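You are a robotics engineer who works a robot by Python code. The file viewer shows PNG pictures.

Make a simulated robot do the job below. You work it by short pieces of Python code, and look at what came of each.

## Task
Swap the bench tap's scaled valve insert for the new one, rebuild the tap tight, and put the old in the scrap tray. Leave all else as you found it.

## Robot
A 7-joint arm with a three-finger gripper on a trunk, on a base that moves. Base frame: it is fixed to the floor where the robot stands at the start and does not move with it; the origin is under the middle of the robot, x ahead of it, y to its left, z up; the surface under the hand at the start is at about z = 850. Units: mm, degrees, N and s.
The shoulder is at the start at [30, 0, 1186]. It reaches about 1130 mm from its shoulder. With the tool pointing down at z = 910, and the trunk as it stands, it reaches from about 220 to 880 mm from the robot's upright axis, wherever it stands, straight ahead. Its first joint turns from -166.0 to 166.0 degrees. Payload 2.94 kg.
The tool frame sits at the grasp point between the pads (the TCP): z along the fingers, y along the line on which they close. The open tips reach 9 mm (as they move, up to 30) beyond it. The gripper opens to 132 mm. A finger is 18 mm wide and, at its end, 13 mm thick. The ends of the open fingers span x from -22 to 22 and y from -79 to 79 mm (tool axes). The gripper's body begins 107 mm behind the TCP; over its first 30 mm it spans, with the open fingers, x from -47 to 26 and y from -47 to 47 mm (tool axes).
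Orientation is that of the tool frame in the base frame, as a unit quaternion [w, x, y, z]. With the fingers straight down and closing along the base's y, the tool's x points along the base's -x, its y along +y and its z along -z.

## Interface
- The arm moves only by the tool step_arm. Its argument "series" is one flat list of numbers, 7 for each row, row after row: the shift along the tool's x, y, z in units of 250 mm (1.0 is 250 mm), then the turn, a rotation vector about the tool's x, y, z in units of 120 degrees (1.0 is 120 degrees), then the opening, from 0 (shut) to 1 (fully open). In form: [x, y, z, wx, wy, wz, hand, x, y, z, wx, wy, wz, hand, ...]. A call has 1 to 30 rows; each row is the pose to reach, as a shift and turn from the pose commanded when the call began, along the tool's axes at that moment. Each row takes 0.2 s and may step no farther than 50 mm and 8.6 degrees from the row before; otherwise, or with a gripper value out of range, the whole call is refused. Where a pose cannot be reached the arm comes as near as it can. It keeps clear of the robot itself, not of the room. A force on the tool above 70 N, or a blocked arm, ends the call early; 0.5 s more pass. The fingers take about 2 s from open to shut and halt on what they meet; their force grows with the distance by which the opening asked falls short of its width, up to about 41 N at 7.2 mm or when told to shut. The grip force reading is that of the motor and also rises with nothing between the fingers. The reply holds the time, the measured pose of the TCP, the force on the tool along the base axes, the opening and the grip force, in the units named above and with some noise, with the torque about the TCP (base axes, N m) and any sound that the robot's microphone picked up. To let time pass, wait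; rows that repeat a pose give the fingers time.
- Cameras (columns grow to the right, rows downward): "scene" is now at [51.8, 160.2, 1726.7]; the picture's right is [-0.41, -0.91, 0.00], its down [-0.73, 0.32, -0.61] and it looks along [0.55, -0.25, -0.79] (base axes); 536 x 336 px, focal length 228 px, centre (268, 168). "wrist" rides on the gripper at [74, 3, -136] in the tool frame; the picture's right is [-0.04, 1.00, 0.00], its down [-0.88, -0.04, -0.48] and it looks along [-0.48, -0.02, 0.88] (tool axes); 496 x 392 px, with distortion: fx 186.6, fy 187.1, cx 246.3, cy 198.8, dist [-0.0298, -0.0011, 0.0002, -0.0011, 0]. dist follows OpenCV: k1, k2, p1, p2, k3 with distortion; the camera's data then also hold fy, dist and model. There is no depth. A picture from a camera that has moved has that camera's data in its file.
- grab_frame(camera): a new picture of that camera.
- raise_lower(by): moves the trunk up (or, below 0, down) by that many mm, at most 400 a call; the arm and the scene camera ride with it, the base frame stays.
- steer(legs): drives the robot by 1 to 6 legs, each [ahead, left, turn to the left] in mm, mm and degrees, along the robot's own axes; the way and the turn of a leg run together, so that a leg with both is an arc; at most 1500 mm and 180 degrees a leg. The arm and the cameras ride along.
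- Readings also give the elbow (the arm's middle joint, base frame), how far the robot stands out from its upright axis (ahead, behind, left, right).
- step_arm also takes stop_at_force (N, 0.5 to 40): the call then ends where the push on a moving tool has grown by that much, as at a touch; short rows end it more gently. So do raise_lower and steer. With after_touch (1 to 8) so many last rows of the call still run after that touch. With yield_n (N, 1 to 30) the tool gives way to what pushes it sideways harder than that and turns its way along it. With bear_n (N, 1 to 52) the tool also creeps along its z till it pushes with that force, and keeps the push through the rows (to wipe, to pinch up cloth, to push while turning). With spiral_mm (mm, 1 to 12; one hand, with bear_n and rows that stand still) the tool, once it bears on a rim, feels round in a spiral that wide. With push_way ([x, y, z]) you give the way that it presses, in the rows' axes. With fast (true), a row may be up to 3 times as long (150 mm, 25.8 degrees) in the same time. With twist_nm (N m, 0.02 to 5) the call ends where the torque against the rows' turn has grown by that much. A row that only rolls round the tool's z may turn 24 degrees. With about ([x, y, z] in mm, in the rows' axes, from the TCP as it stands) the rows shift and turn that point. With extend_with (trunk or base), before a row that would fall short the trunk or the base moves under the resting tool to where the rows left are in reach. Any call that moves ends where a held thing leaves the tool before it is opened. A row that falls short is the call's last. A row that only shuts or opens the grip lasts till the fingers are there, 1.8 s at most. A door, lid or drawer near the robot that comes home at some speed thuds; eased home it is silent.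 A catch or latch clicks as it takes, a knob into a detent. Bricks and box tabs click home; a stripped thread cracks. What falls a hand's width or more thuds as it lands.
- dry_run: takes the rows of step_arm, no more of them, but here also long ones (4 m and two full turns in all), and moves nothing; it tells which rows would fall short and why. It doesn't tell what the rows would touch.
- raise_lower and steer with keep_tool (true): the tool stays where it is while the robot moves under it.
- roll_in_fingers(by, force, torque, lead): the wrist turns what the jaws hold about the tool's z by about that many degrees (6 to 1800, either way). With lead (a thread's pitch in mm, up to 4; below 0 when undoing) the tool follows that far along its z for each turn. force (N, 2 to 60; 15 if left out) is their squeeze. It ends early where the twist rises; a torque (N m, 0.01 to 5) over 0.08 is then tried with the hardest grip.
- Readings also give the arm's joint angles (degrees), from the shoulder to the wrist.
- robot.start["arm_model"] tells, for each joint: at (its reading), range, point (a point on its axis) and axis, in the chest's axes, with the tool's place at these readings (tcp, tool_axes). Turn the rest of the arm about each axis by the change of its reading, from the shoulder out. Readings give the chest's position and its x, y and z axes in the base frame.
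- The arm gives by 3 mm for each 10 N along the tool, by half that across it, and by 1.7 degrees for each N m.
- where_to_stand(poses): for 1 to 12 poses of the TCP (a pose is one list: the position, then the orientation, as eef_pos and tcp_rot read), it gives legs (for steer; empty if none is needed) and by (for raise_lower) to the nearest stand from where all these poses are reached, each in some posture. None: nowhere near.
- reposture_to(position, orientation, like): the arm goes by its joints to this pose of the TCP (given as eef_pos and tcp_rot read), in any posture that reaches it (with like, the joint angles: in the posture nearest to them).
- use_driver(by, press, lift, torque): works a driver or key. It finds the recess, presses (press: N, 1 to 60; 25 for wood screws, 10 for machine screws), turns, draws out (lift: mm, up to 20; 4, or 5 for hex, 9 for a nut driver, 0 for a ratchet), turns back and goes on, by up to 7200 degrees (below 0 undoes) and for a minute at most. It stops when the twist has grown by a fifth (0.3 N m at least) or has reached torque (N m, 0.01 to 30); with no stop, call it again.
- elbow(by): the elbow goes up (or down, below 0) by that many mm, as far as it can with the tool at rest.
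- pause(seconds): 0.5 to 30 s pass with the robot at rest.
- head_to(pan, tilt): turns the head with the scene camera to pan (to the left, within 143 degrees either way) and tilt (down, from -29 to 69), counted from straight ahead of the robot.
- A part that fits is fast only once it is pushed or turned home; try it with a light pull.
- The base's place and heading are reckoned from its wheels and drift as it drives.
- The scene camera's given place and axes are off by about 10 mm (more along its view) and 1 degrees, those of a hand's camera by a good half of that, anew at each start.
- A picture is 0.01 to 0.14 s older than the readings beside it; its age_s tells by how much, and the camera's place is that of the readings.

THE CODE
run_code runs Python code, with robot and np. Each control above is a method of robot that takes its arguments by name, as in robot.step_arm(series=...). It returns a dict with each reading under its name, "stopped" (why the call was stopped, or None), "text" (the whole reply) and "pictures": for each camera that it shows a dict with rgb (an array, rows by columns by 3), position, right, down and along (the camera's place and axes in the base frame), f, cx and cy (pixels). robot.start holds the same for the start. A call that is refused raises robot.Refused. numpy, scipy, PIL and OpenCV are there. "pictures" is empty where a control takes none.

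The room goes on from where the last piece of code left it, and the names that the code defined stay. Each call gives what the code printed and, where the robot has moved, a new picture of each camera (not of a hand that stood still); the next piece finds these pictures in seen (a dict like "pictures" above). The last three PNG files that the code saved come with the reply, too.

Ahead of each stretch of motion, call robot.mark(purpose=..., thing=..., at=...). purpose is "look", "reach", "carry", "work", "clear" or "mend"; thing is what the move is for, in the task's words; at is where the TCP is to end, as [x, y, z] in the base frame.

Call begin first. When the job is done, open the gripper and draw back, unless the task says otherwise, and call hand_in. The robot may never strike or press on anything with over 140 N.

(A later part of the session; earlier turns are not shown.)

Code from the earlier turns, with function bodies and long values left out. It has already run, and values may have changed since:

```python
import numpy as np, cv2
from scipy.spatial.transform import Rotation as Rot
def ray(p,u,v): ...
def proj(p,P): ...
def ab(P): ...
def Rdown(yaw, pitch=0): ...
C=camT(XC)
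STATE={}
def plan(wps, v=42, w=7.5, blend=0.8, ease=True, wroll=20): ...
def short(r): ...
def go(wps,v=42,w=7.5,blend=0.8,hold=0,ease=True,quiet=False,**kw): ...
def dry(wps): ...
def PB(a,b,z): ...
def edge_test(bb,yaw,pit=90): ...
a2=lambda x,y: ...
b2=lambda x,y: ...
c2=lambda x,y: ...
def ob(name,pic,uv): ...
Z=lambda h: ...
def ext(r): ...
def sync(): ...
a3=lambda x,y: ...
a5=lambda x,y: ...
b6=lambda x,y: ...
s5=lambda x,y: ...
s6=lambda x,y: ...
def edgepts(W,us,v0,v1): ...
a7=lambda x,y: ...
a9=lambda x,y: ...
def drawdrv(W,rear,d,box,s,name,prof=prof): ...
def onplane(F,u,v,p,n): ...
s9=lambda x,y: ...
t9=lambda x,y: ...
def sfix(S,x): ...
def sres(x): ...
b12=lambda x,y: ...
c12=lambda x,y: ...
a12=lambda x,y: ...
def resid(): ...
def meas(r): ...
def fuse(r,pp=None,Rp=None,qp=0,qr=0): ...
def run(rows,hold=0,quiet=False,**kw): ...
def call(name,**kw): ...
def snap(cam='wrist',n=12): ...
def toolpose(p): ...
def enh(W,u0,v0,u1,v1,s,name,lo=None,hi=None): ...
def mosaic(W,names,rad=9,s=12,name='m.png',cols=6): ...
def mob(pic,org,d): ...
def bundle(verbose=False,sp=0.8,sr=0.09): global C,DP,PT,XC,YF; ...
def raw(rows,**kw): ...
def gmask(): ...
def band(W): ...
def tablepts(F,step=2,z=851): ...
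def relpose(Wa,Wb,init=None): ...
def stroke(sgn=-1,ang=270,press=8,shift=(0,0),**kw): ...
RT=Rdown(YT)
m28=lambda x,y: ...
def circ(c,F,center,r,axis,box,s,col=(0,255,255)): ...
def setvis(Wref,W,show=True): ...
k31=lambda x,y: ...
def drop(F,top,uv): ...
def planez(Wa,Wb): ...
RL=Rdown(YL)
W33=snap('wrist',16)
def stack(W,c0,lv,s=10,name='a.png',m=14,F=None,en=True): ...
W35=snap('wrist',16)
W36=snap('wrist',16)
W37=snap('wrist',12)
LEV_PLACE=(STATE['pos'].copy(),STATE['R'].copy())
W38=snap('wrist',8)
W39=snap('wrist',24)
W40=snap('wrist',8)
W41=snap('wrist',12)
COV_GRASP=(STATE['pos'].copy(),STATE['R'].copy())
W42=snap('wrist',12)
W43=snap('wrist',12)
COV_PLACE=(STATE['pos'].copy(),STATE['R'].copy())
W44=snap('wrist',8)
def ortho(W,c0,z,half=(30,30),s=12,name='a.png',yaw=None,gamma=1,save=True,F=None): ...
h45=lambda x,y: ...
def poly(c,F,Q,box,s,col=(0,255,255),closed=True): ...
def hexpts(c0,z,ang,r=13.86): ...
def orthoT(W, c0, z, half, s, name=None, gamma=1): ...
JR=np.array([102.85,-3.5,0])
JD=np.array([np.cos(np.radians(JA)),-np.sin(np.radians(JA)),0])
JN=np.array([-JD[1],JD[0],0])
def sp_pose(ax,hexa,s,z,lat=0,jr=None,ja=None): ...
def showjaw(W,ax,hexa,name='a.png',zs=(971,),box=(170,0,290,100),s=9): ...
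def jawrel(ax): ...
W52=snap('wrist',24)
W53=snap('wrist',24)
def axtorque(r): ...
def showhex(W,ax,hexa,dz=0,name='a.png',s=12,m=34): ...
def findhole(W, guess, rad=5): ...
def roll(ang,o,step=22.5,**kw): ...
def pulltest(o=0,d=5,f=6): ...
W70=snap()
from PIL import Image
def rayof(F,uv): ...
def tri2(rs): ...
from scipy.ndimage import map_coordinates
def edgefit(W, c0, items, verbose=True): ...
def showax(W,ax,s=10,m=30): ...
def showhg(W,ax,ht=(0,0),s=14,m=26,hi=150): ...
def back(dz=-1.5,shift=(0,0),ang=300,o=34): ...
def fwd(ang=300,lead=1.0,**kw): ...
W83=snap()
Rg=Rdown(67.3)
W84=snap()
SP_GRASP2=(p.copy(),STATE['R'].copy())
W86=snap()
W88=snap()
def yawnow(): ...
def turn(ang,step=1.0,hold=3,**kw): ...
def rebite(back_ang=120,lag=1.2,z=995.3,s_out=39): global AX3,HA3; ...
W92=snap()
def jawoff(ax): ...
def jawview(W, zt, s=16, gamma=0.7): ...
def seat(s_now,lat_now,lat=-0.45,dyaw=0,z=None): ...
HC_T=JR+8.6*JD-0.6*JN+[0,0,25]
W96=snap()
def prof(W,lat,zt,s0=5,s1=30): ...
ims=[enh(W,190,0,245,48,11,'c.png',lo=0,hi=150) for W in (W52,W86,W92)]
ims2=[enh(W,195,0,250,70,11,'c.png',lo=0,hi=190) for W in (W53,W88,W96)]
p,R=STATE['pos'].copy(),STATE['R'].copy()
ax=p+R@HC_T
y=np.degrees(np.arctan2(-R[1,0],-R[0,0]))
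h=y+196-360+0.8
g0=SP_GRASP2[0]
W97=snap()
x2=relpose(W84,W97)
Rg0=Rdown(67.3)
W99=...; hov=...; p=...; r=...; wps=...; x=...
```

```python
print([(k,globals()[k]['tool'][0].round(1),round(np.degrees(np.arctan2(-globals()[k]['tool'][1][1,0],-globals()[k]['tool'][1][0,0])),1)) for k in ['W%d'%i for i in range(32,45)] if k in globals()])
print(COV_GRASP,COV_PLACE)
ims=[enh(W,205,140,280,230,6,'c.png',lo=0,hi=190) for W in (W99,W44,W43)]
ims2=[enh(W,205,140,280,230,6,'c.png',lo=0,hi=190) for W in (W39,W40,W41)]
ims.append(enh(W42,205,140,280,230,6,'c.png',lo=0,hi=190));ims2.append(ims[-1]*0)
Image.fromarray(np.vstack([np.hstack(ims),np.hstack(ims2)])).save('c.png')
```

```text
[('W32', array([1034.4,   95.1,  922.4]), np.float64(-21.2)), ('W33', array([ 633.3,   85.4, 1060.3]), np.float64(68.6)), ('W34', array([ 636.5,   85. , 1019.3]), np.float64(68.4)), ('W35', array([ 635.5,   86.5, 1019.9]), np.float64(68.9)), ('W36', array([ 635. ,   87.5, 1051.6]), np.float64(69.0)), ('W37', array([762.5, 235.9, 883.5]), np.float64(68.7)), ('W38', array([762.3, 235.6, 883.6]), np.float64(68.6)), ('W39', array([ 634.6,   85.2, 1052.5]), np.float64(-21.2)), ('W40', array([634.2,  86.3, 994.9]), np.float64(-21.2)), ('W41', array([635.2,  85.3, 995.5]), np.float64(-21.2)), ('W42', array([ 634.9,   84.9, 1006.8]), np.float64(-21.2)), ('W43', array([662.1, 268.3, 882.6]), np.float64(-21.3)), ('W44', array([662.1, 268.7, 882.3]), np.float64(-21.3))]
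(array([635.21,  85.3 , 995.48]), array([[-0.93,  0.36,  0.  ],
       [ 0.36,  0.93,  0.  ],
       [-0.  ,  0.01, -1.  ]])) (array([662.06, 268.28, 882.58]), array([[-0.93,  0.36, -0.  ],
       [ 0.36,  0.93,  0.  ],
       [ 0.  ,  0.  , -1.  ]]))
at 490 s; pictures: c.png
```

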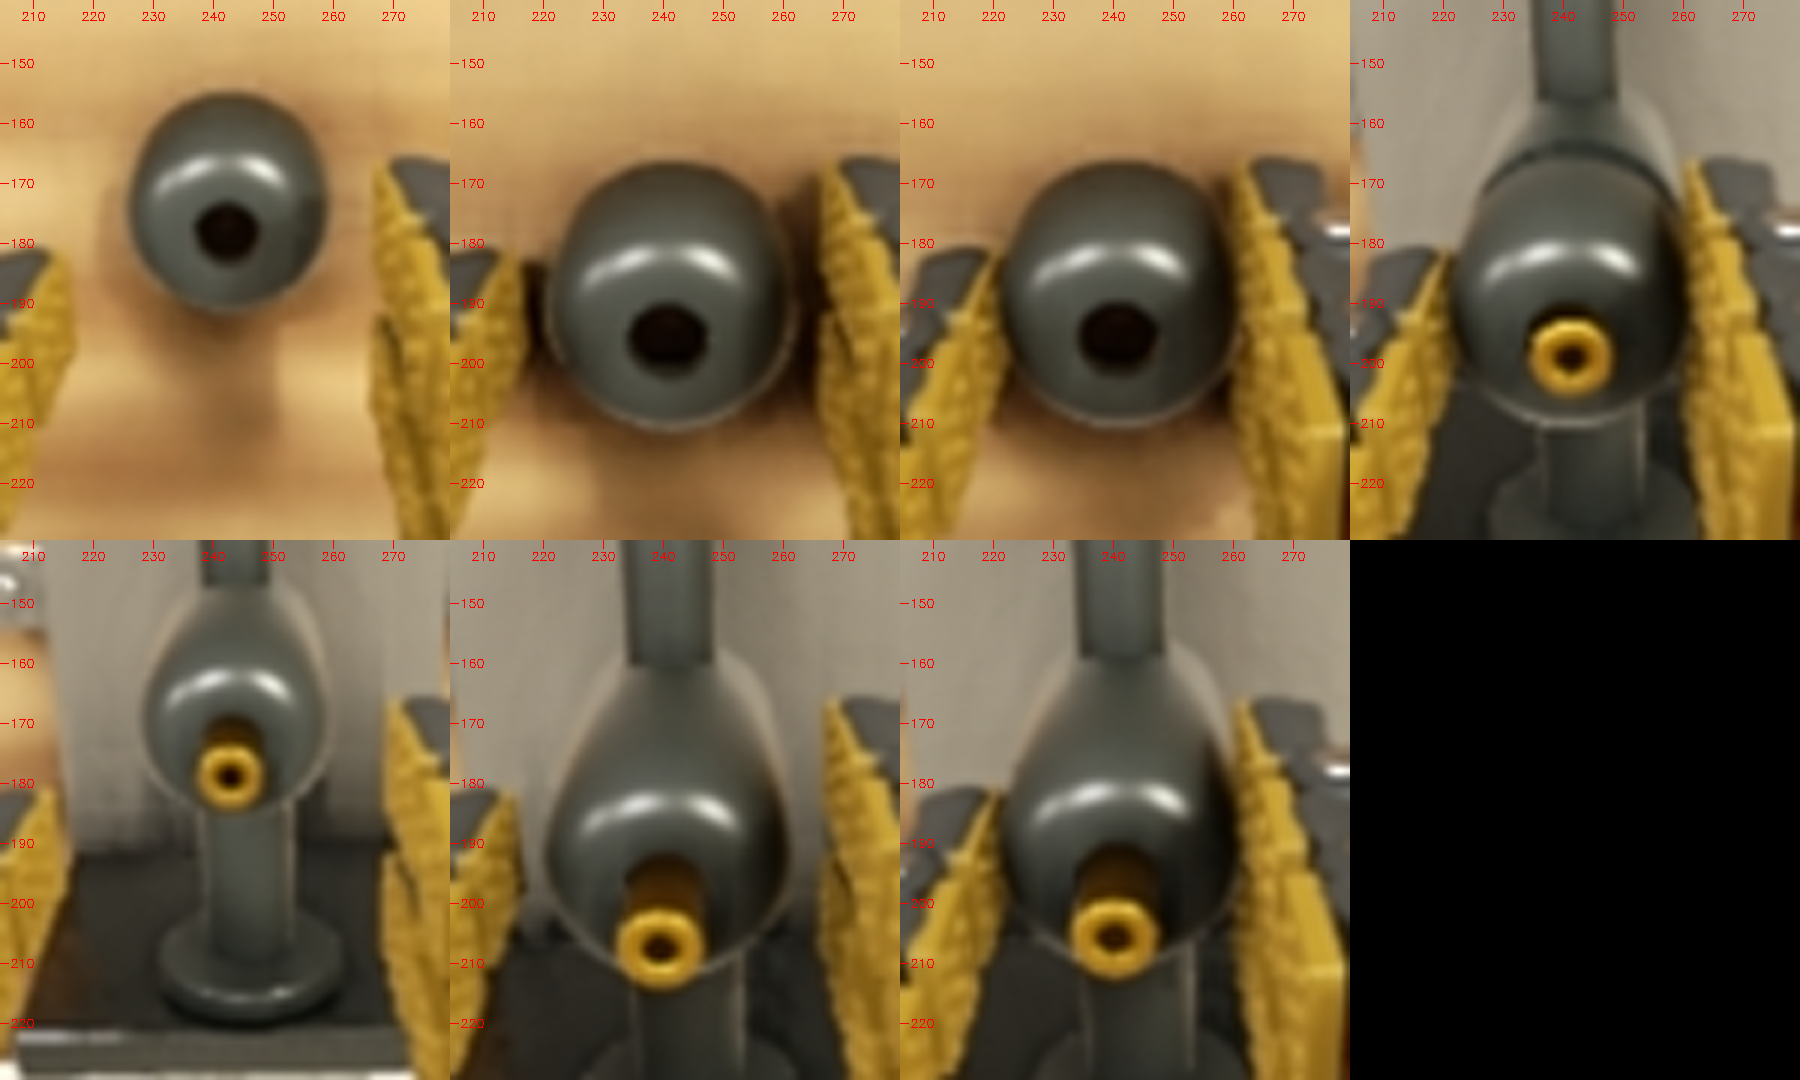

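```python
g=np.array([662.1,268.5,882.8])
r=go([(g+Z(24),RT,48,12),(g,RT,48,8)],hold=1)
W100=snap();x=setvis(W44,W100)
d=(g-STATE['pos'])@STATE['R'];print(d)
if np.abs(d).max()<3:
    r=raw([[d[0],d[1],min(d[2],1),0,0,0,48]]*int(np.abs(d).max()>0.7)+[[d[0],d[1],min(d[2],1),0,0,0,0]]*2)
W101=snap();x=setvis(W43,W101)
print([np.round(findhole(W,(241,196),7),2) for W in (W101,W43)])
ims=[enh(W,205,140,280,230,6,'c.png',lo=0,hi=190) for W in (W101,W43)]
Image.fromarray(np.hstack(ims)).save('c.png')
```

```text
time_s: 491.5 | eef_pos: [662.0, 267.1, 885.8] | force: [-0.5, -0.8, 0.0] | torque: [0.0, -0.02, 0.0] | opening: 47.8 | finger_force: 0.0 | joint angles: [-16.5, 6.2, 43.4, 109.4, 1.6, 21.3, 14.1] | joints allow a turn about the tool's z of: [150.0, -180.0]
   at [662.13 268.43 883.76] meas-at [ 0.1 -0.1  1.7] rot err [-0.13  0.27 -0.09]
   vis [662.18 268.44 885.44] n 26095 res 0.0101
[0.1  0.03 2.64]
time_s: 493.0 | eef_pos: [662.3, 266.5, 883.8] | force: [0.2, 0.2, 0.0] | mean force: [0.07, -0.34, -0.38] | torque: [-0.02, 0.03, 0.02] | opening: 37.0 | finger_force: 40.4 | joint angles: [-16.6, 6.3, 43.4, 109.4, 1.3, 21.4, 14.5] | joints allow a turn about the tool's z of: [150.0, -180.0]
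   at [661.1 267.7 884.4] yaw -21.2 lean [-0.77  0.48]
   vis [660.97 267.98 883.9 ] n 26350 res 0.0101
[array([241.19, 195.5 ]), array([240.97, 196.11])]
at 493 s; pictures: scene, wrist, c.png
```

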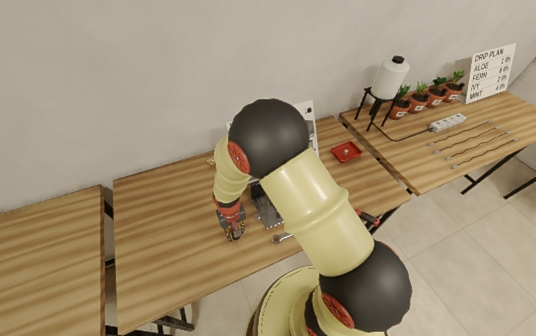

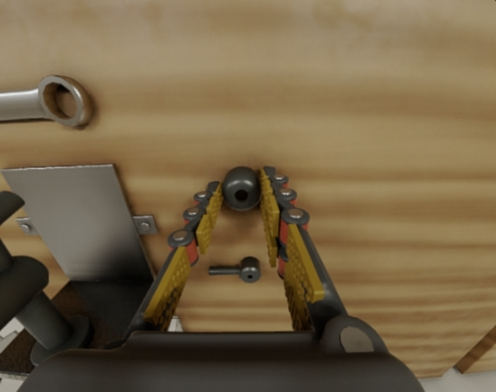

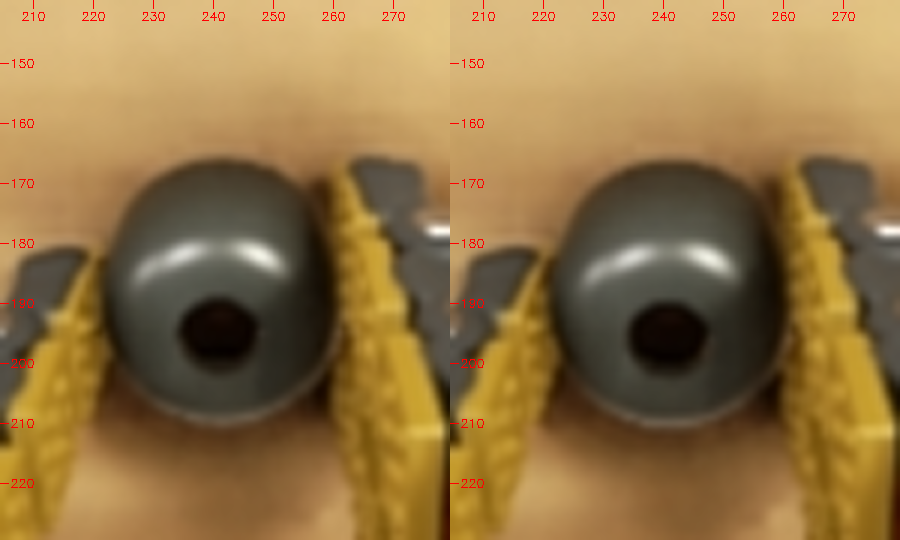

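```python
p=STATE['pos'].copy();hov=np.array([635.0,85.2,1044.])
robot.mark(purpose='carry',thing='cover',at=[635,85.2,996.5])
wps=[(p+Z(30),RT,0,18),(p*0.6+hov*0.4+Z(95),RT,0),(hov+Z(16),RT,0),(hov,RT,0,10)]
r=go(wps,hold=2)
W102=snap();x=setvis(W39,W102)
for W in (W42,W41,W70): x2=relpose(W,W102);print(x2[0],x2[3],np.degrees(Rot.from_matrix(RT.T@x2[1]).as_rotvec()))
ims=[enh(W,205,100,280,240,6,'c.png',lo=0,hi=190) for W in (W102,W39,W42)]
Image.fromarray(np.hstack(ims)).save('c.png')
```

```text
time_s: 495.9 | eef_pos: [636.3, 81.8, 1039.9] | force: [-1.3, 0.3, 0.4] | mean force: [0.54, -0.31, -0.69] | torque: [-0.05, -0.01, -0.01] | opening: 37.0 | finger_force: 40.3 | joint angles: [8.3, -3.2, 32.0, 109.2, 0.7, 42.1, -9.8] | joints allow a turn about the tool's z of: [180.0, -160.0]
   at [ 636.61   83.01 1040.62] meas-at [ 0.2 -0.3 -0.4] rot err [-0.28  0.17 -0.1 ]
   vis [ 635.6    84.84 1042.04] n 23726 res 0.0176
[ 635.57   85.01 1042.08] 0.02049271624765694 [-0.24  0.31 -0.12]
[ 635.43   85.13 1041.94] 0.023048104360397677 [-0.26  0.27 -0.13]
[ 635.61   84.46 1042.12] 0.04201144954805065 [-0.26  0.35 -0.14]
at 496 s; pictures: scene, wrist, c.png
```

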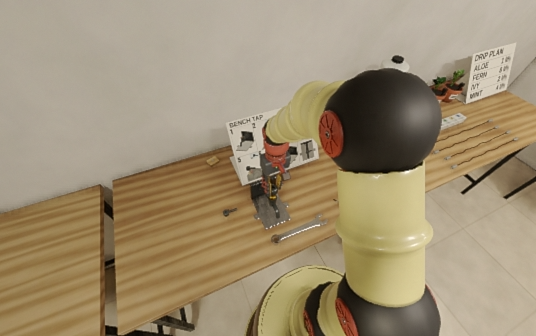

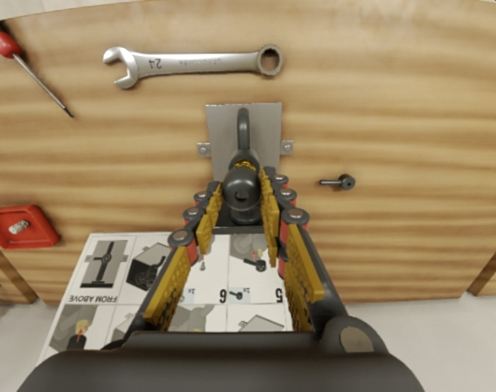

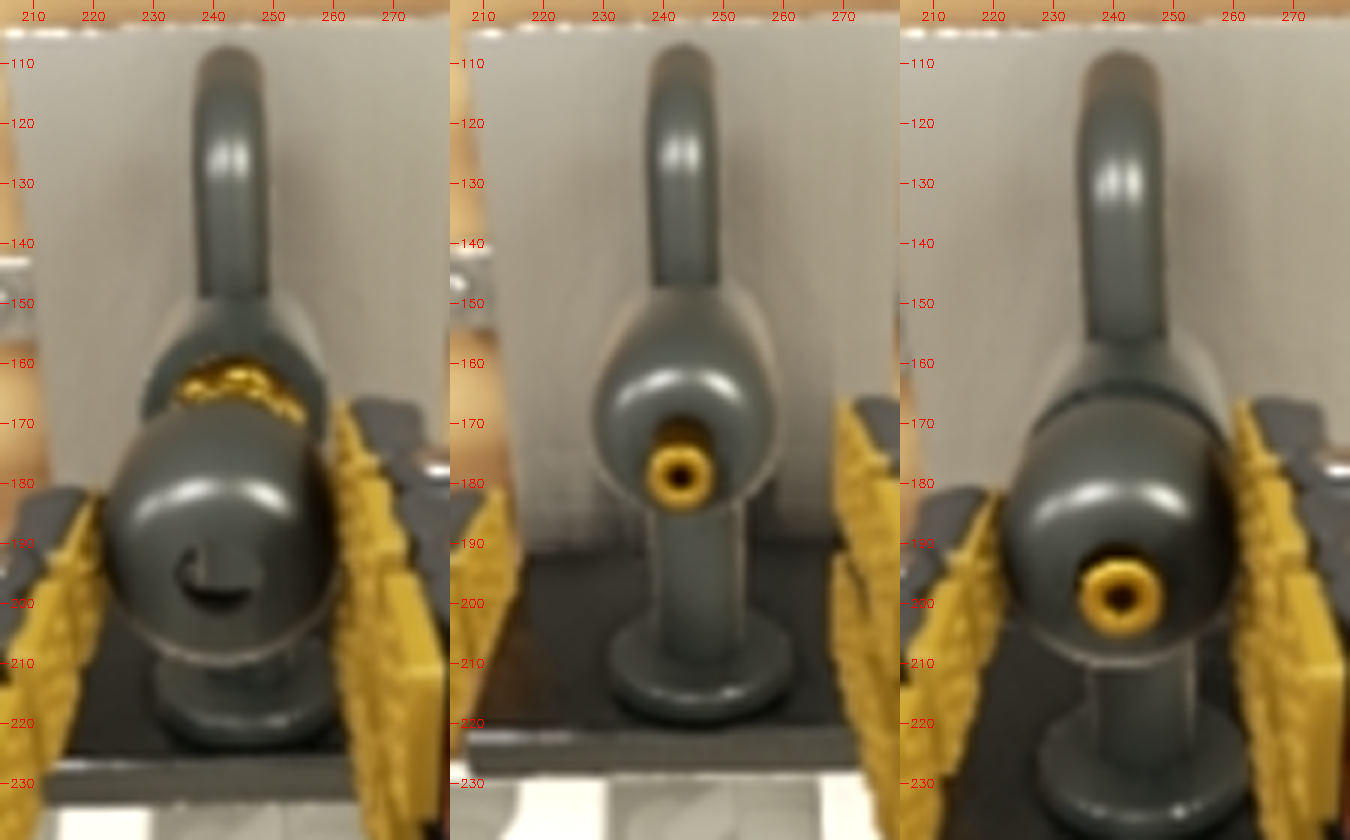

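```python
t=np.array([635.05,85.1,0])
r=go([(t+Z(1030),RT,0,6),(t+Z(1018),RT,0,5),(t+Z(993),RT,0,3)],ease=False,blend=0,stop_at_force=4)
W103=snap();x=setvis(W41,W103)
ims=[enh(W,205,140,280,230,7,'c.png',lo=0,hi=190) for W in (W103,W41,W42)]
Image.fromarray(np.hstack(ims)).save('c.png')
```

```text
time_s: 497.8 | eef_pos: [635.7, 83.6, 1017.7] | force: [-0.6, -1.4, -0.6] | torque: [-0.01, -0.01, 0.02] | opening: 37.0 | finger_force: 41.2 | joint angles: [8.2, -1.8, 33.6, 109.3, 0.6, 38.9, -9.7] | joints allow a turn about the tool's z of: [180.0, -160.0] | stopped in row 7: the force on the tool changed by as much as was asked; the commanded pose now lies on the row's line, as far along as the tool got
   at [ 635.42   84.73 1017.22] meas-at [ 0.4 -1.  -0. ] rot err [-0.1   0.03 -0.05]
   vis [ 635.38   85.22 1018.52] n 26876 res 0.0172
at 498 s; pictures: scene, wrist, c.png
```

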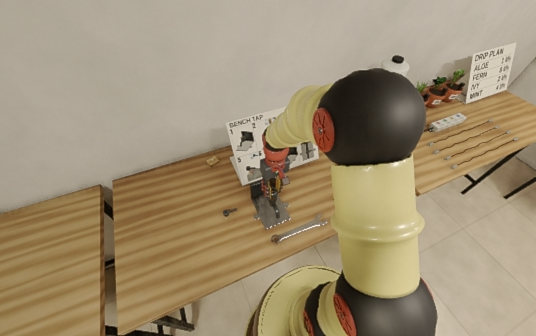

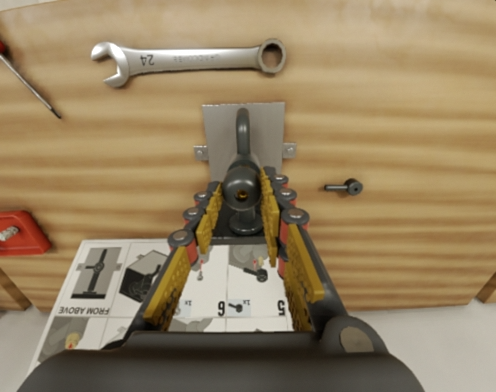

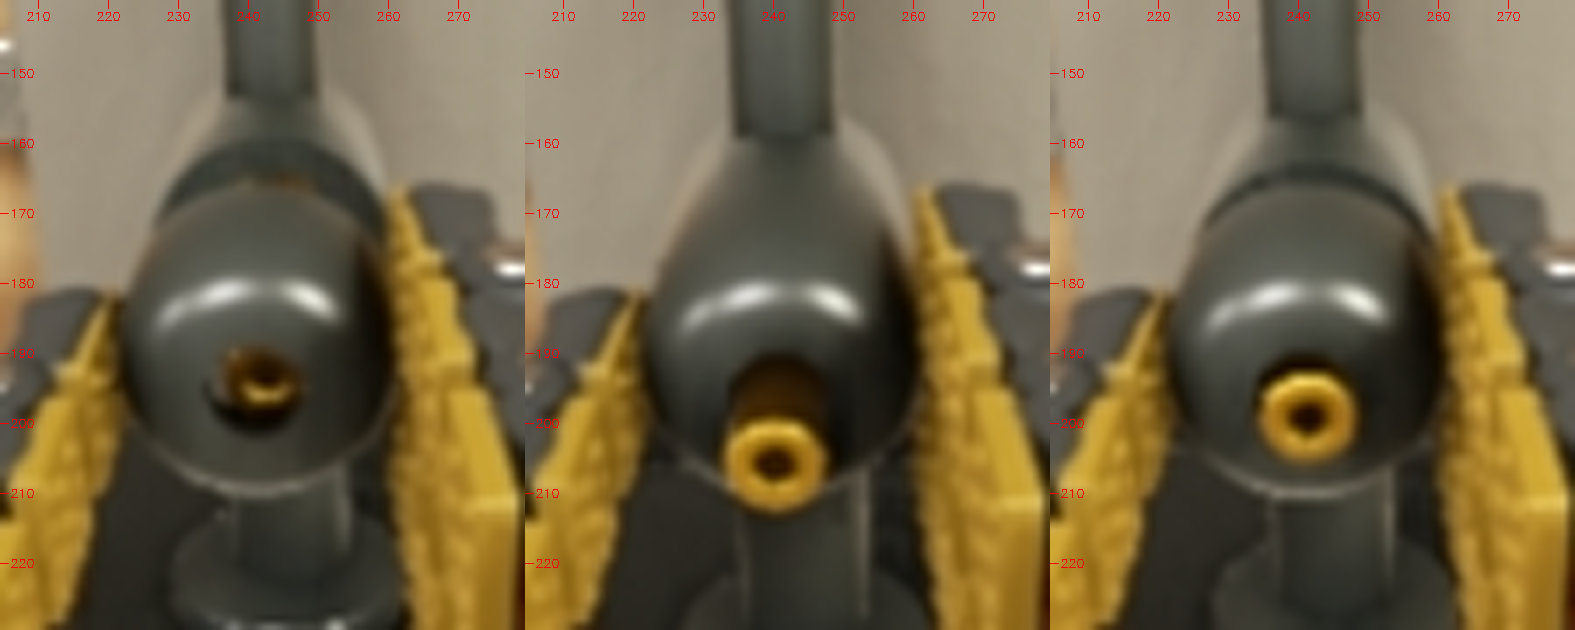

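```python
def intool(u,v,z):
    o,d=ray(C,u,v);return o+d*(z-o[2])/d[2]
for W,g in((W103,(242.5,193.3)),(W41,(240.3,205.5)),(W42,(241.6,199))):
    u,v=findhole(W,g,3);print(round(u,2),round(v,2),intool(u,v,W['tool'][0][2]-1000))
for z in(12,13.5,15):print(intool(241.1,195.5,z))
```

```text
242.74 192.7 [ 0.39  1.35 18.52]
240.2 205.86 [ 0.19 -0.01 -4.52]
241.44 199.22 [0.08 0.57 6.75]
[ 0.93  0.14 12.  ]
[ 0.17  0.05 13.5 ]
[-0.59 -0.04 15.  ]
at 498 s; pictures: none, as the robot has not moved
```

```python
r=raw([[0.2,1.1,0,0,0,0,0]]*2,bear_n=6,spiral_mm=2)
W104=snap();x=setvis(W41,W104)
ims=[enh(W,205,140,280,230,7,'c.png',lo=0,hi=190) for W in (W104,W41,W42)]
Image.fromarray(np.hstack(ims)).save('c.png')
print([np.round(findhole(W,(240.3,205.5),3),2) for W in (W104,W41)])
```

```text
time_s: 516.7 | eef_pos: [634.8, 85.0, 995.9] | force: [-0.9, -1.8, 6.4] | mean force: [0.97, -0.53, 4.68] | torque: [-0.05, -0.03, 0.05] | opening: 37.0 | finger_force: 40.4 | joint angles: [7.7, -1.0, 35.3, 109.7, -0.1, 35.1, -4.9] | joints allow a turn about the tool's z of: [170.0, -160.0] | the tool went since the first touch: [-0.7, 1.4, -0.2]
   at [634.5  86.1 995.8] yaw -24.8 lean [ 0.55 -0.42]
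   vis [634.07  87.86 997.21] n 25283 res 0.0165
[array([239.62, 207.08]), array([240.2 , 205.86])]
at 517 s; pictures: scene, wrist, c.png
```

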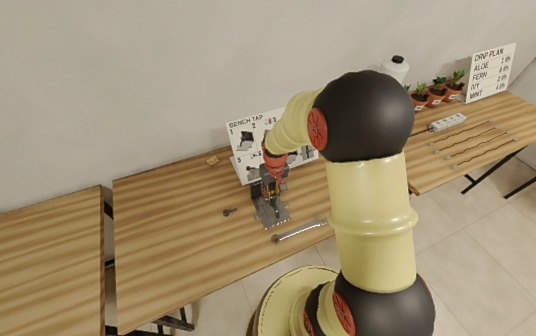

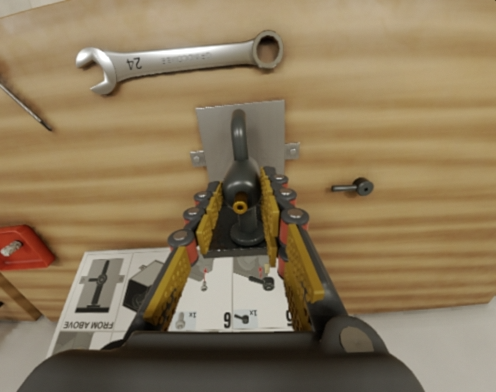

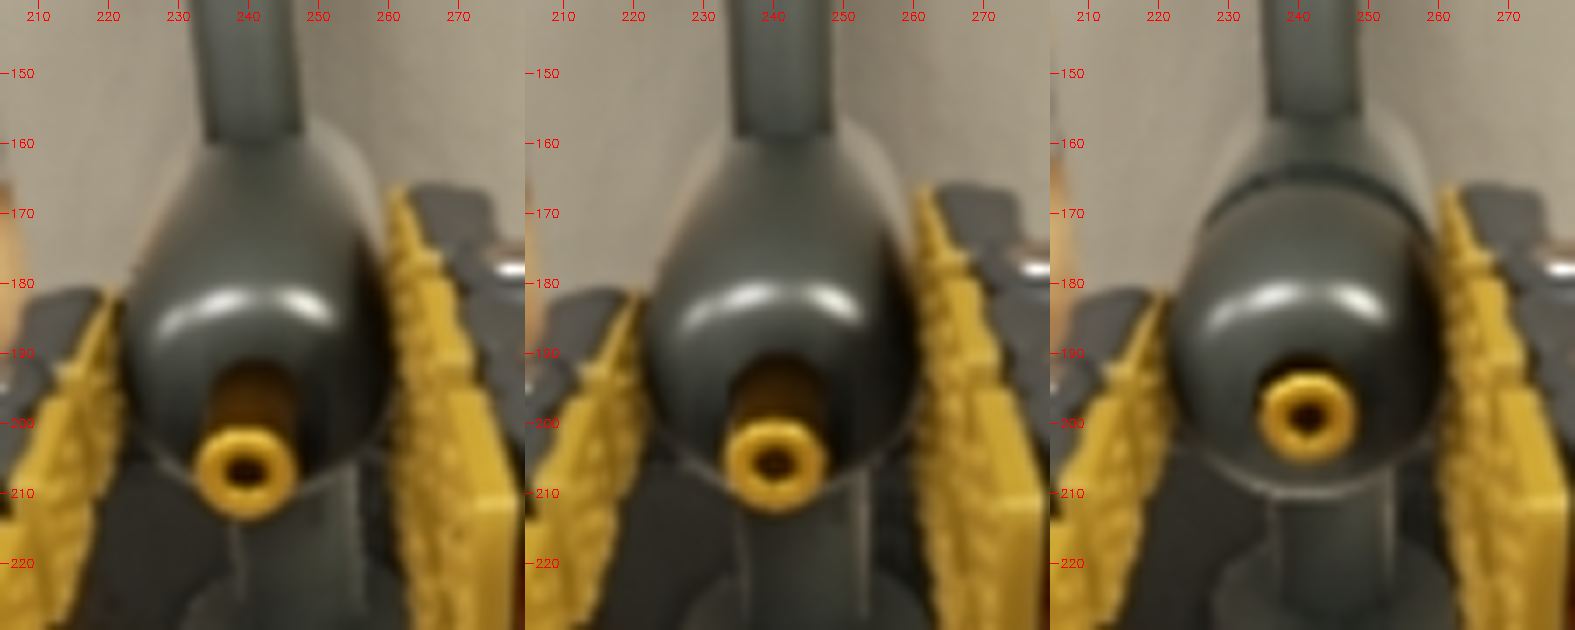

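```python
robot.mark(purpose='clear',thing='cover',at=[634.5,86,1040])
r=raw([[0,0,-1.2,0,0,0,48]])
W105=snap();x=setvis(W41,W105)
LP=LEV_PLACE[0];RLv=Rdown(68.7) ;hov=LP+Z(40);p=STATE['pos'].copy();print(ab(LP),RL)
robot.mark(purpose='reach',thing='lever',at=[float(v) for v in LP])
wps=[(p+Z(42),Rdown(-15),48,18),(p*0.5+hov*0.5+Z(72),Rdown(30),40),(hov+Z(25),RLv,36),(hov,RLv,36,12)]
print([ab(w[0]).round(0) for w in wps])
r=go(wps,w=8.3,hold=1)
W106=snap();x=setvis(W38,W106)
ims=[enh(W,205,120,280,230,6,'c.png',lo=0,hi=190) for W in (W106,W38,W37)]
ims2=[enh(W,205,120,280,230,6,'c.png',lo=0,hi=190) for W in (W33,W35,W36)]
Image.fromarray(np.vstack([np.hstack(ims),np.hstack(ims2)])).save('c.png')
```

```text
time_s: 517.6 | eef_pos: [635.2, 86.8, 995.5] | force: [-0.3, -0.5, 0.7] | torque: [0.02, 0.01, 0.01] | opening: 47.4 | finger_force: 0.0 | joint angles: [7.6, -1.2, 35.4, 109.9, -0.1, 35.0, -5.7] | joints allow a turn about the tool's z of: [170.0, -160.0]
   at [635.   87.2 995.1] yaw -23.9 lean [ 0.5  -0.51]
   vis [633.99  89.89 996.73] n 25500 res 0.0167
[609.73 515.05 883.54] [[-0.36 -0.93  0.  ]
 [-0.93  0.36  0.  ]
 [ 0.    0.   -1.  ]]
[array([ 548.,  330., 1039.]), array([ 579.,  423., 1032.]), array([610., 515., 949.]), array([610., 515., 924.])]
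time_s: 521.4 | eef_pos: [764.4, 233.9, 923.0] | force: [-0.3, -0.3, 0.9] | torque: [-0.03, 0.01, 0.0] | opening: 36.6 | finger_force: 0.1 | joint angles: [-14.0, 14.1, 36.4, 96.9, 0.6, 32.6, -77.1] | joints allow a turn about the tool's z of: [250.0, -90.0]
   at [764.08 234.24 922.31] meas-at [ 0.1 -0.1 -0.1] rot err [-0.18 -0.2   0.12]
   vis [763.88 234.68 920.64] n 25851 res 0.0187
at 521 s; pictures: scene, wrist, c.png
```

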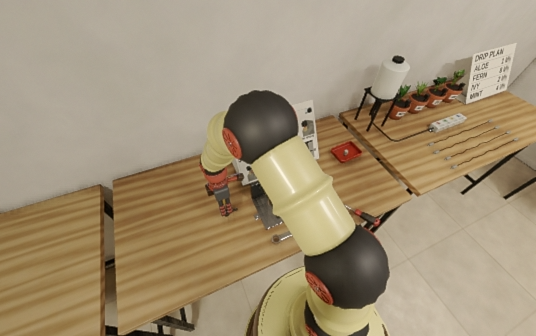

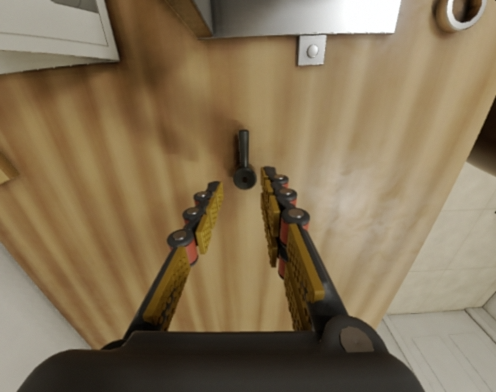

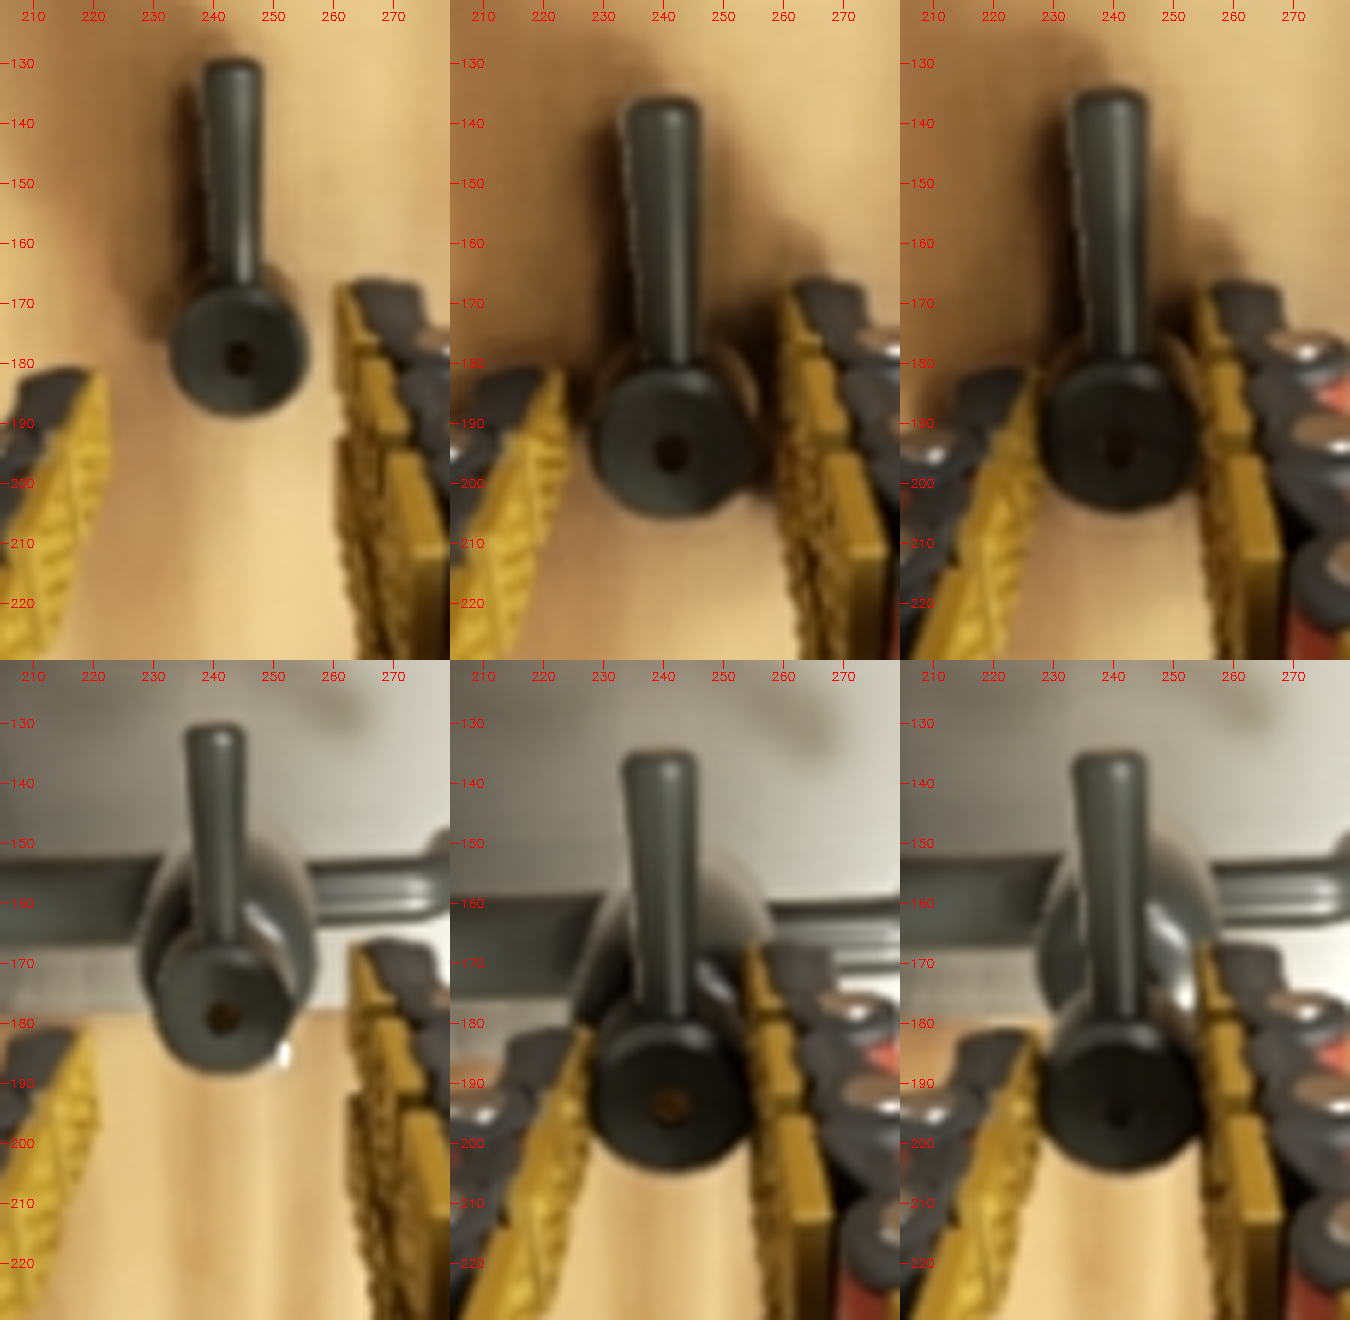

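```python
g=np.array([762.5,236.3,883.5])
r=go([(g+Z(22),RLv,36,12),(g,RLv,36,8)],hold=1)
W107=snap();x=setvis(W38,W107)
d=(g-STATE['pos'])@STATE['R'];print(d)
if np.abs(d).max()<3:
    r=raw([[d[0],d[1],min(d[2],1.5),0,0,0,36]]*int(np.abs(d).max()>0.7)+[[d[0],d[1],min(d[2],1.5),0,0,0,0]]*2)
W108=snap();x=setvis(W37,W108)
ims=[enh(W,215,125,270,215,8,'c.png',lo=0,hi=120) for W in (W108,W37,W35)]
Image.fromarray(np.hstack(ims)).save('c.png')
```

```text
time_s: 523.0 | eef_pos: [761.8, 236.7, 887.3] | force: [-0.4, -0.5, -0.1] | torque: [0.01, -0.03, 0.0] | opening: 36.6 | finger_force: 0.1 | joint angles: [-14.5, 16.8, 38.3, 96.1, -0.1, 28.4, -76.5] | joints allow a turn about the tool's z of: [240.0, -90.0]
   at [762.29 236.52 884.45] meas-at [-0.4  0.4  1.8] rot err [ 0.08  0.06 -0.11]
   vis [762.8  237.07 885.75] n 25638 res 0.0109
[0.82 0.02 2.25]
time_s: 524.5 | eef_pos: [762.0, 235.5, 884.9] | force: [0.0, 0.7, -0.9] | mean force: [0.01, 0.07, 0.14] | torque: [0.02, 0.03, -0.04] | opening: 24.7 | finger_force: 41.0 | joint angles: [-14.4, 17.0, 38.4, 96.0, -0.2, 28.3, -76.6] | joints allow a turn about the tool's z of: [250.0, -90.0]
   at [762.  235.8 884.6] yaw 69.0 lean [ 0.06 -0.22]
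   vis [762.24 235.49 884.21] n 25977 res 0.0107
at 525 s; pictures: scene, wrist, c.png
```

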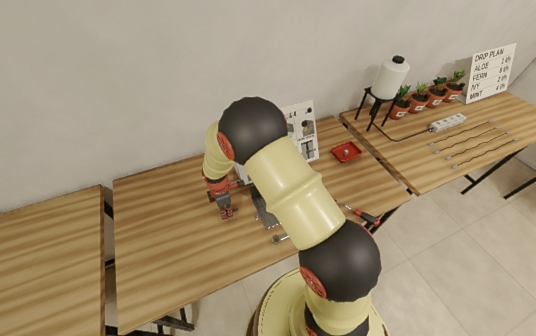

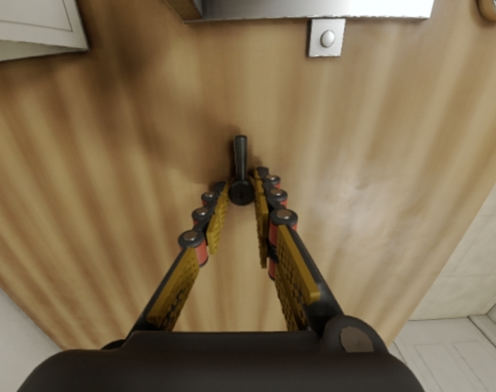

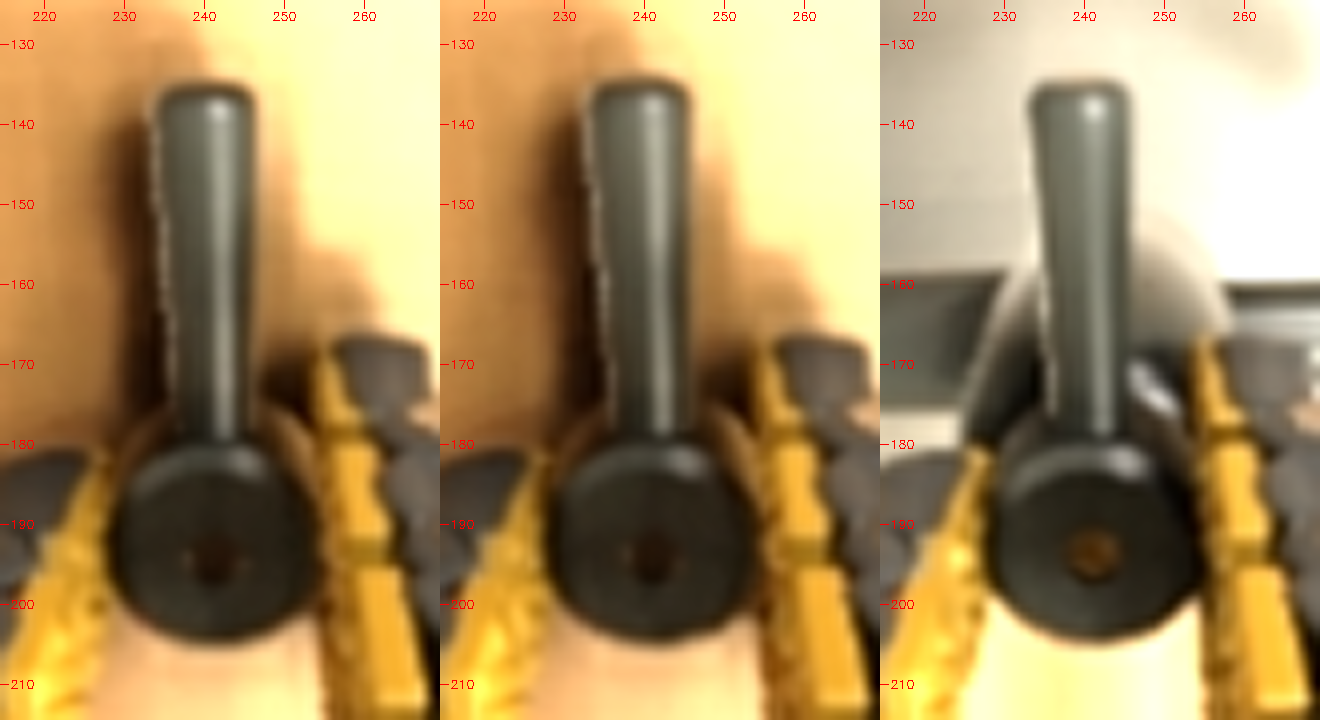

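```python
p=STATE['pos'].copy();hov=np.array([635.3,86.6,1043.])
robot.mark(purpose='carry',thing='lever',at=[635.5,86.5,1020.5])
wps=[(p+Z(30),RLv,0,18),(p*0.65+hov*0.35+Z(105),RLv,0),(hov+Z(16),RLv,0),(hov,RLv,0,10)]
r=go(wps,hold=2)
W109=snap();x=setvis(W36,W109)
for W in (W35,W33): x2=relpose(W,W109);print(x2[0],x2[3],np.degrees(Rot.from_matrix(RLv.T@x2[1]).as_rotvec()))
print(np.degrees(Rot.from_matrix(RLv.T@W35['tool'][1]).as_rotvec()),np.degrees(Rot.from_matrix(RLv.T@W36['tool'][1]).as_rotvec()))
ims=[enh(W,205,120,285,220,7,'c.png',lo=0,hi=190) for W in (W109,W36,W35)]
Image.fromarray(np.hstack(ims)).save('c.png')
```

```text
time_s: 527.4 | eef_pos: [631.1, 85.9, 1042.5] | force: [0.0, 0.3, -1.0] | mean force: [0.22, -0.03, -0.59] | torque: [0.0, 0.01, -0.03] | opening: 24.7 | finger_force: 41.2 | joint angles: [7.9, -4.1, 32.4, 109.6, 0.2, 42.2, -98.7] | joints allow a turn about the tool's z of: [270.0, -70.0]
   at [ 632.5    85.98 1042.73] meas-at [-0.3 -0.1 -0. ] rot err [-0.15 -0.09  0.13]
   vis [ 633.4    88.08 1042.89] n 8126 res 0.0109
[ 633.47   87.91 1042.91] 0.014127906051525899 [-0.18  0.26  0.43]
[ 633.64   87.93 1042.86] 0.01195020851769052 [-0.22  0.25  0.45]
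[ 0.45 -0.01 -0.24] [ 0.47  0.01 -0.29]
at 527 s; pictures: scene, wrist, c.png
```

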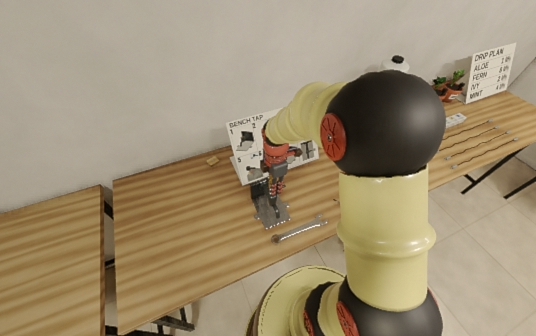

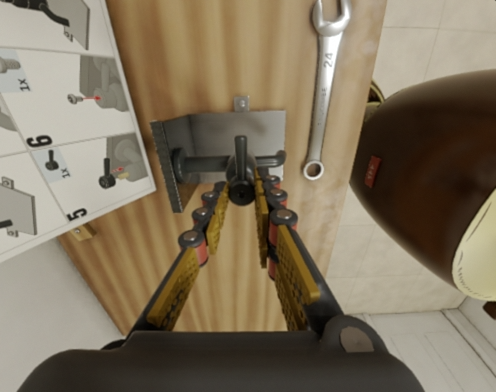

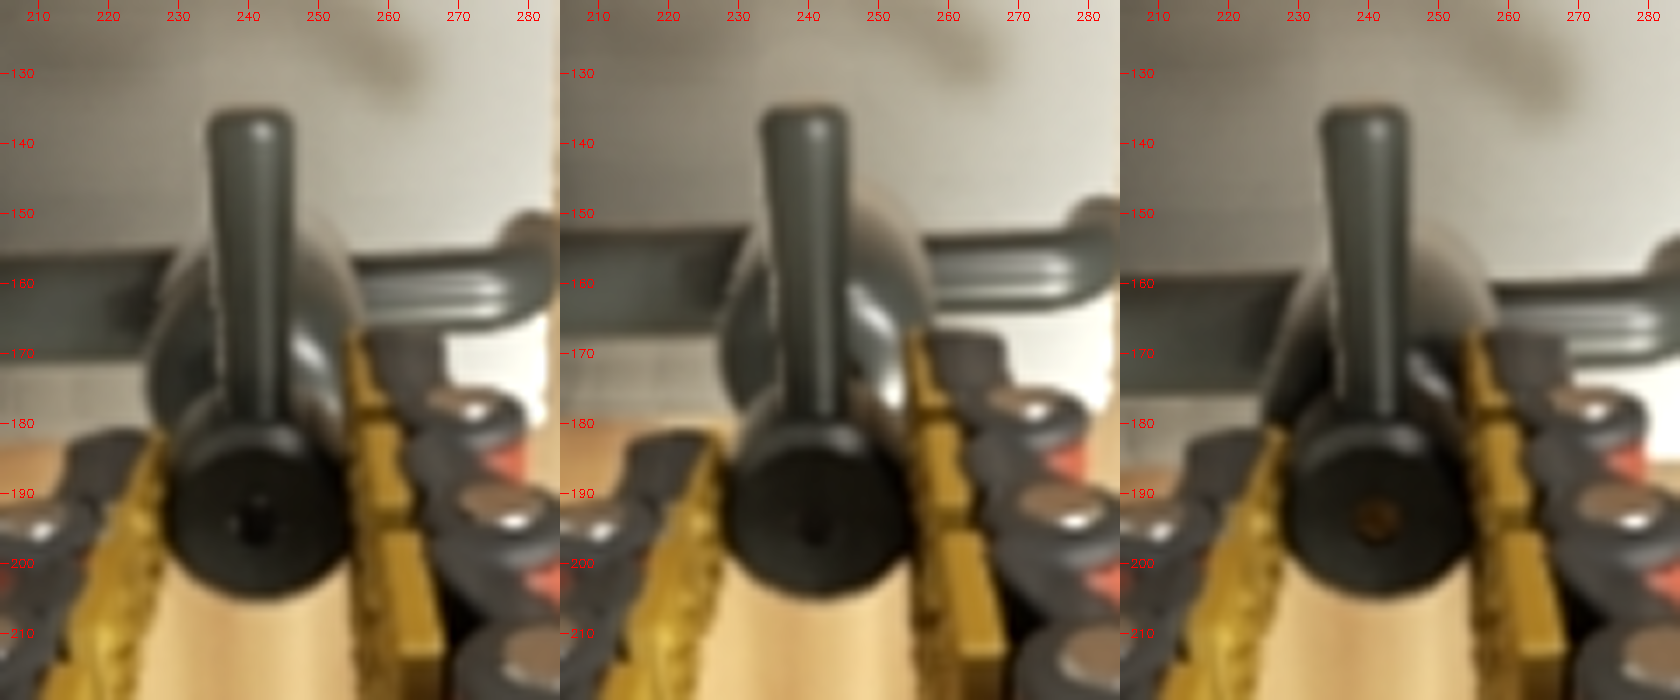

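```python
R35=W35['tool'][1];t=np.array([635.3,86.1,0])
r=go([(t+Z(1039),R35,0,2.5),(t+Z(1017),R35,0,2.5)],ease=False,blend=0,stop_at_force=4)
W110=snap();x=setvis(W35,W110);print(np.degrees(Rot.from_matrix(R35.T@x[1]).as_rotvec()))
ims=[enh(W,205,120,285,220,7,'c.png',lo=0,hi=190) for W in (W110,W35)]
Image.fromarray(np.hstack(ims)).save('c.png')
```

```text
time_s: 528.9 | eef_pos: [635.6, 83.4, 1037.9] | force: [-0.7, 0.0, 0.9] | torque: [0.0, 0.01, 0.01] | opening: 24.7 | finger_force: 40.7 | joint angles: [8.3, -3.9, 32.8, 109.6, 0.9, 40.7, -100.1] | joints allow a turn about the tool's z of: [270.0, -70.0] | stopped in row 5: the force on the tool changed by as much as was asked; the commanded pose now lies on the row's line, as far along as the tool got
   at [ 634.19   87.11 1037.77] meas-at [ 1.8 -2.5  0.3] rot err [ 0.1  -0.17 -0.04]
   vis [ 636.37   86.23 1037.7 ] n 9400 res 0.0126
[ 0.27 -0.11  0.17]
at 529 s; pictures: scene, wrist, c.png
```

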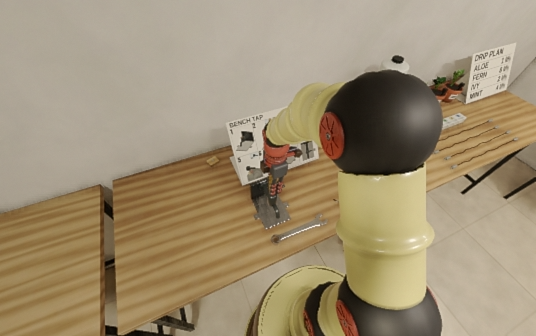

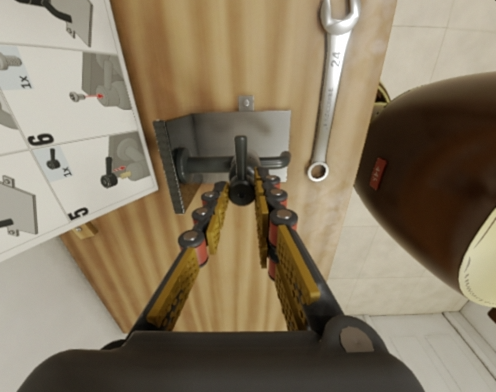

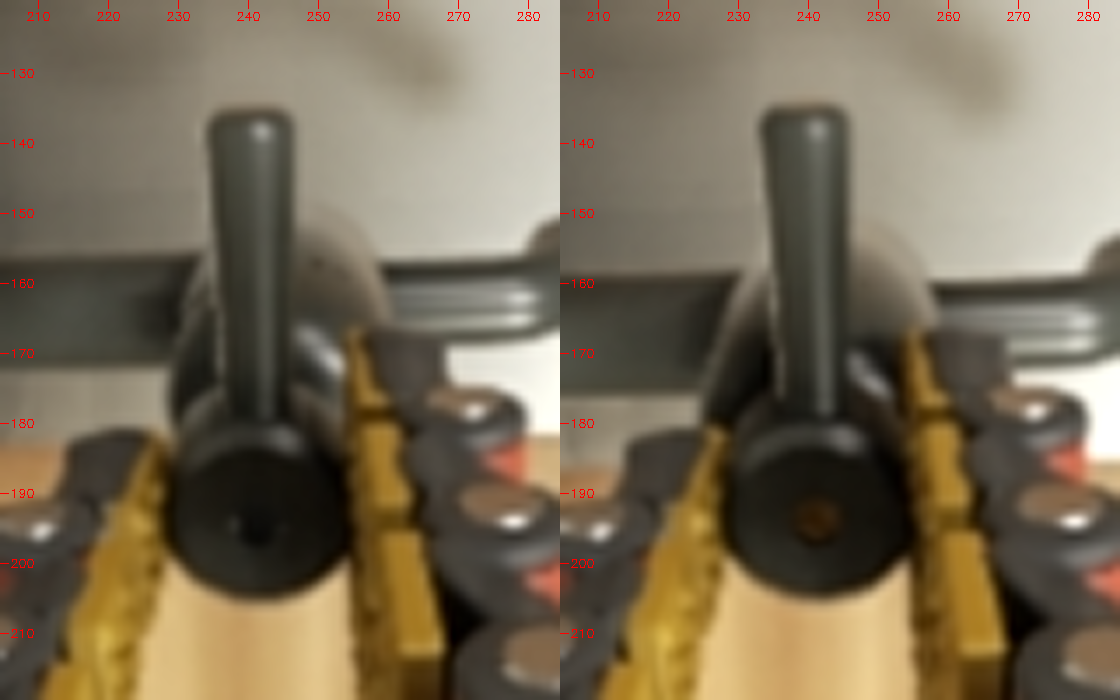

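```python
t=np.array([635.15,86.2,0])
r=go([(t+Z(1037.9),R35,0,1.2),(t+Z(1036),R35,0,1.5),(t+Z(1017),R35,0,2.5)],ease=False,blend=0,stop_at_force=6)
W111=snap();x=setvis(W35,W111);print(np.degrees(Rot.from_matrix(R35.T@x[1]).as_rotvec()))
ims=[enh(W,205,120,285,220,7,'c.png',lo=0,hi=190) for W in (W111,W35)]
Image.fromarray(np.hstack(ims)).save('c.png')
```

```text
time_s: 530.2 | eef_pos: [636.1, 84.0, 1038.0] | force: [0.2, 0.4, 1.9] | torque: [0.01, 0.0, -0.03] | opening: 24.7 | finger_force: 41.1 | joint angles: [8.3, -3.9, 32.9, 109.6, 1.0, 40.7, -100.2] | joints allow a turn about the tool's z of: [270.0, -70.0] | stopped in row 4: the force on the tool changed by as much as was asked; the commanded pose now lies on the row's line, as far along as the tool got
   at [ 636.35   85.97 1037.9 ] meas-at [-0.1 -1.1  0. ] rot err [ 0.13 -0.18 -0.02]
   vis [ 635.83   85.85 1037.78] n 9416 res 0.0125
[ 0.23 -0.12  0.18]
at 530 s; pictures: scene, wrist, c.png
```

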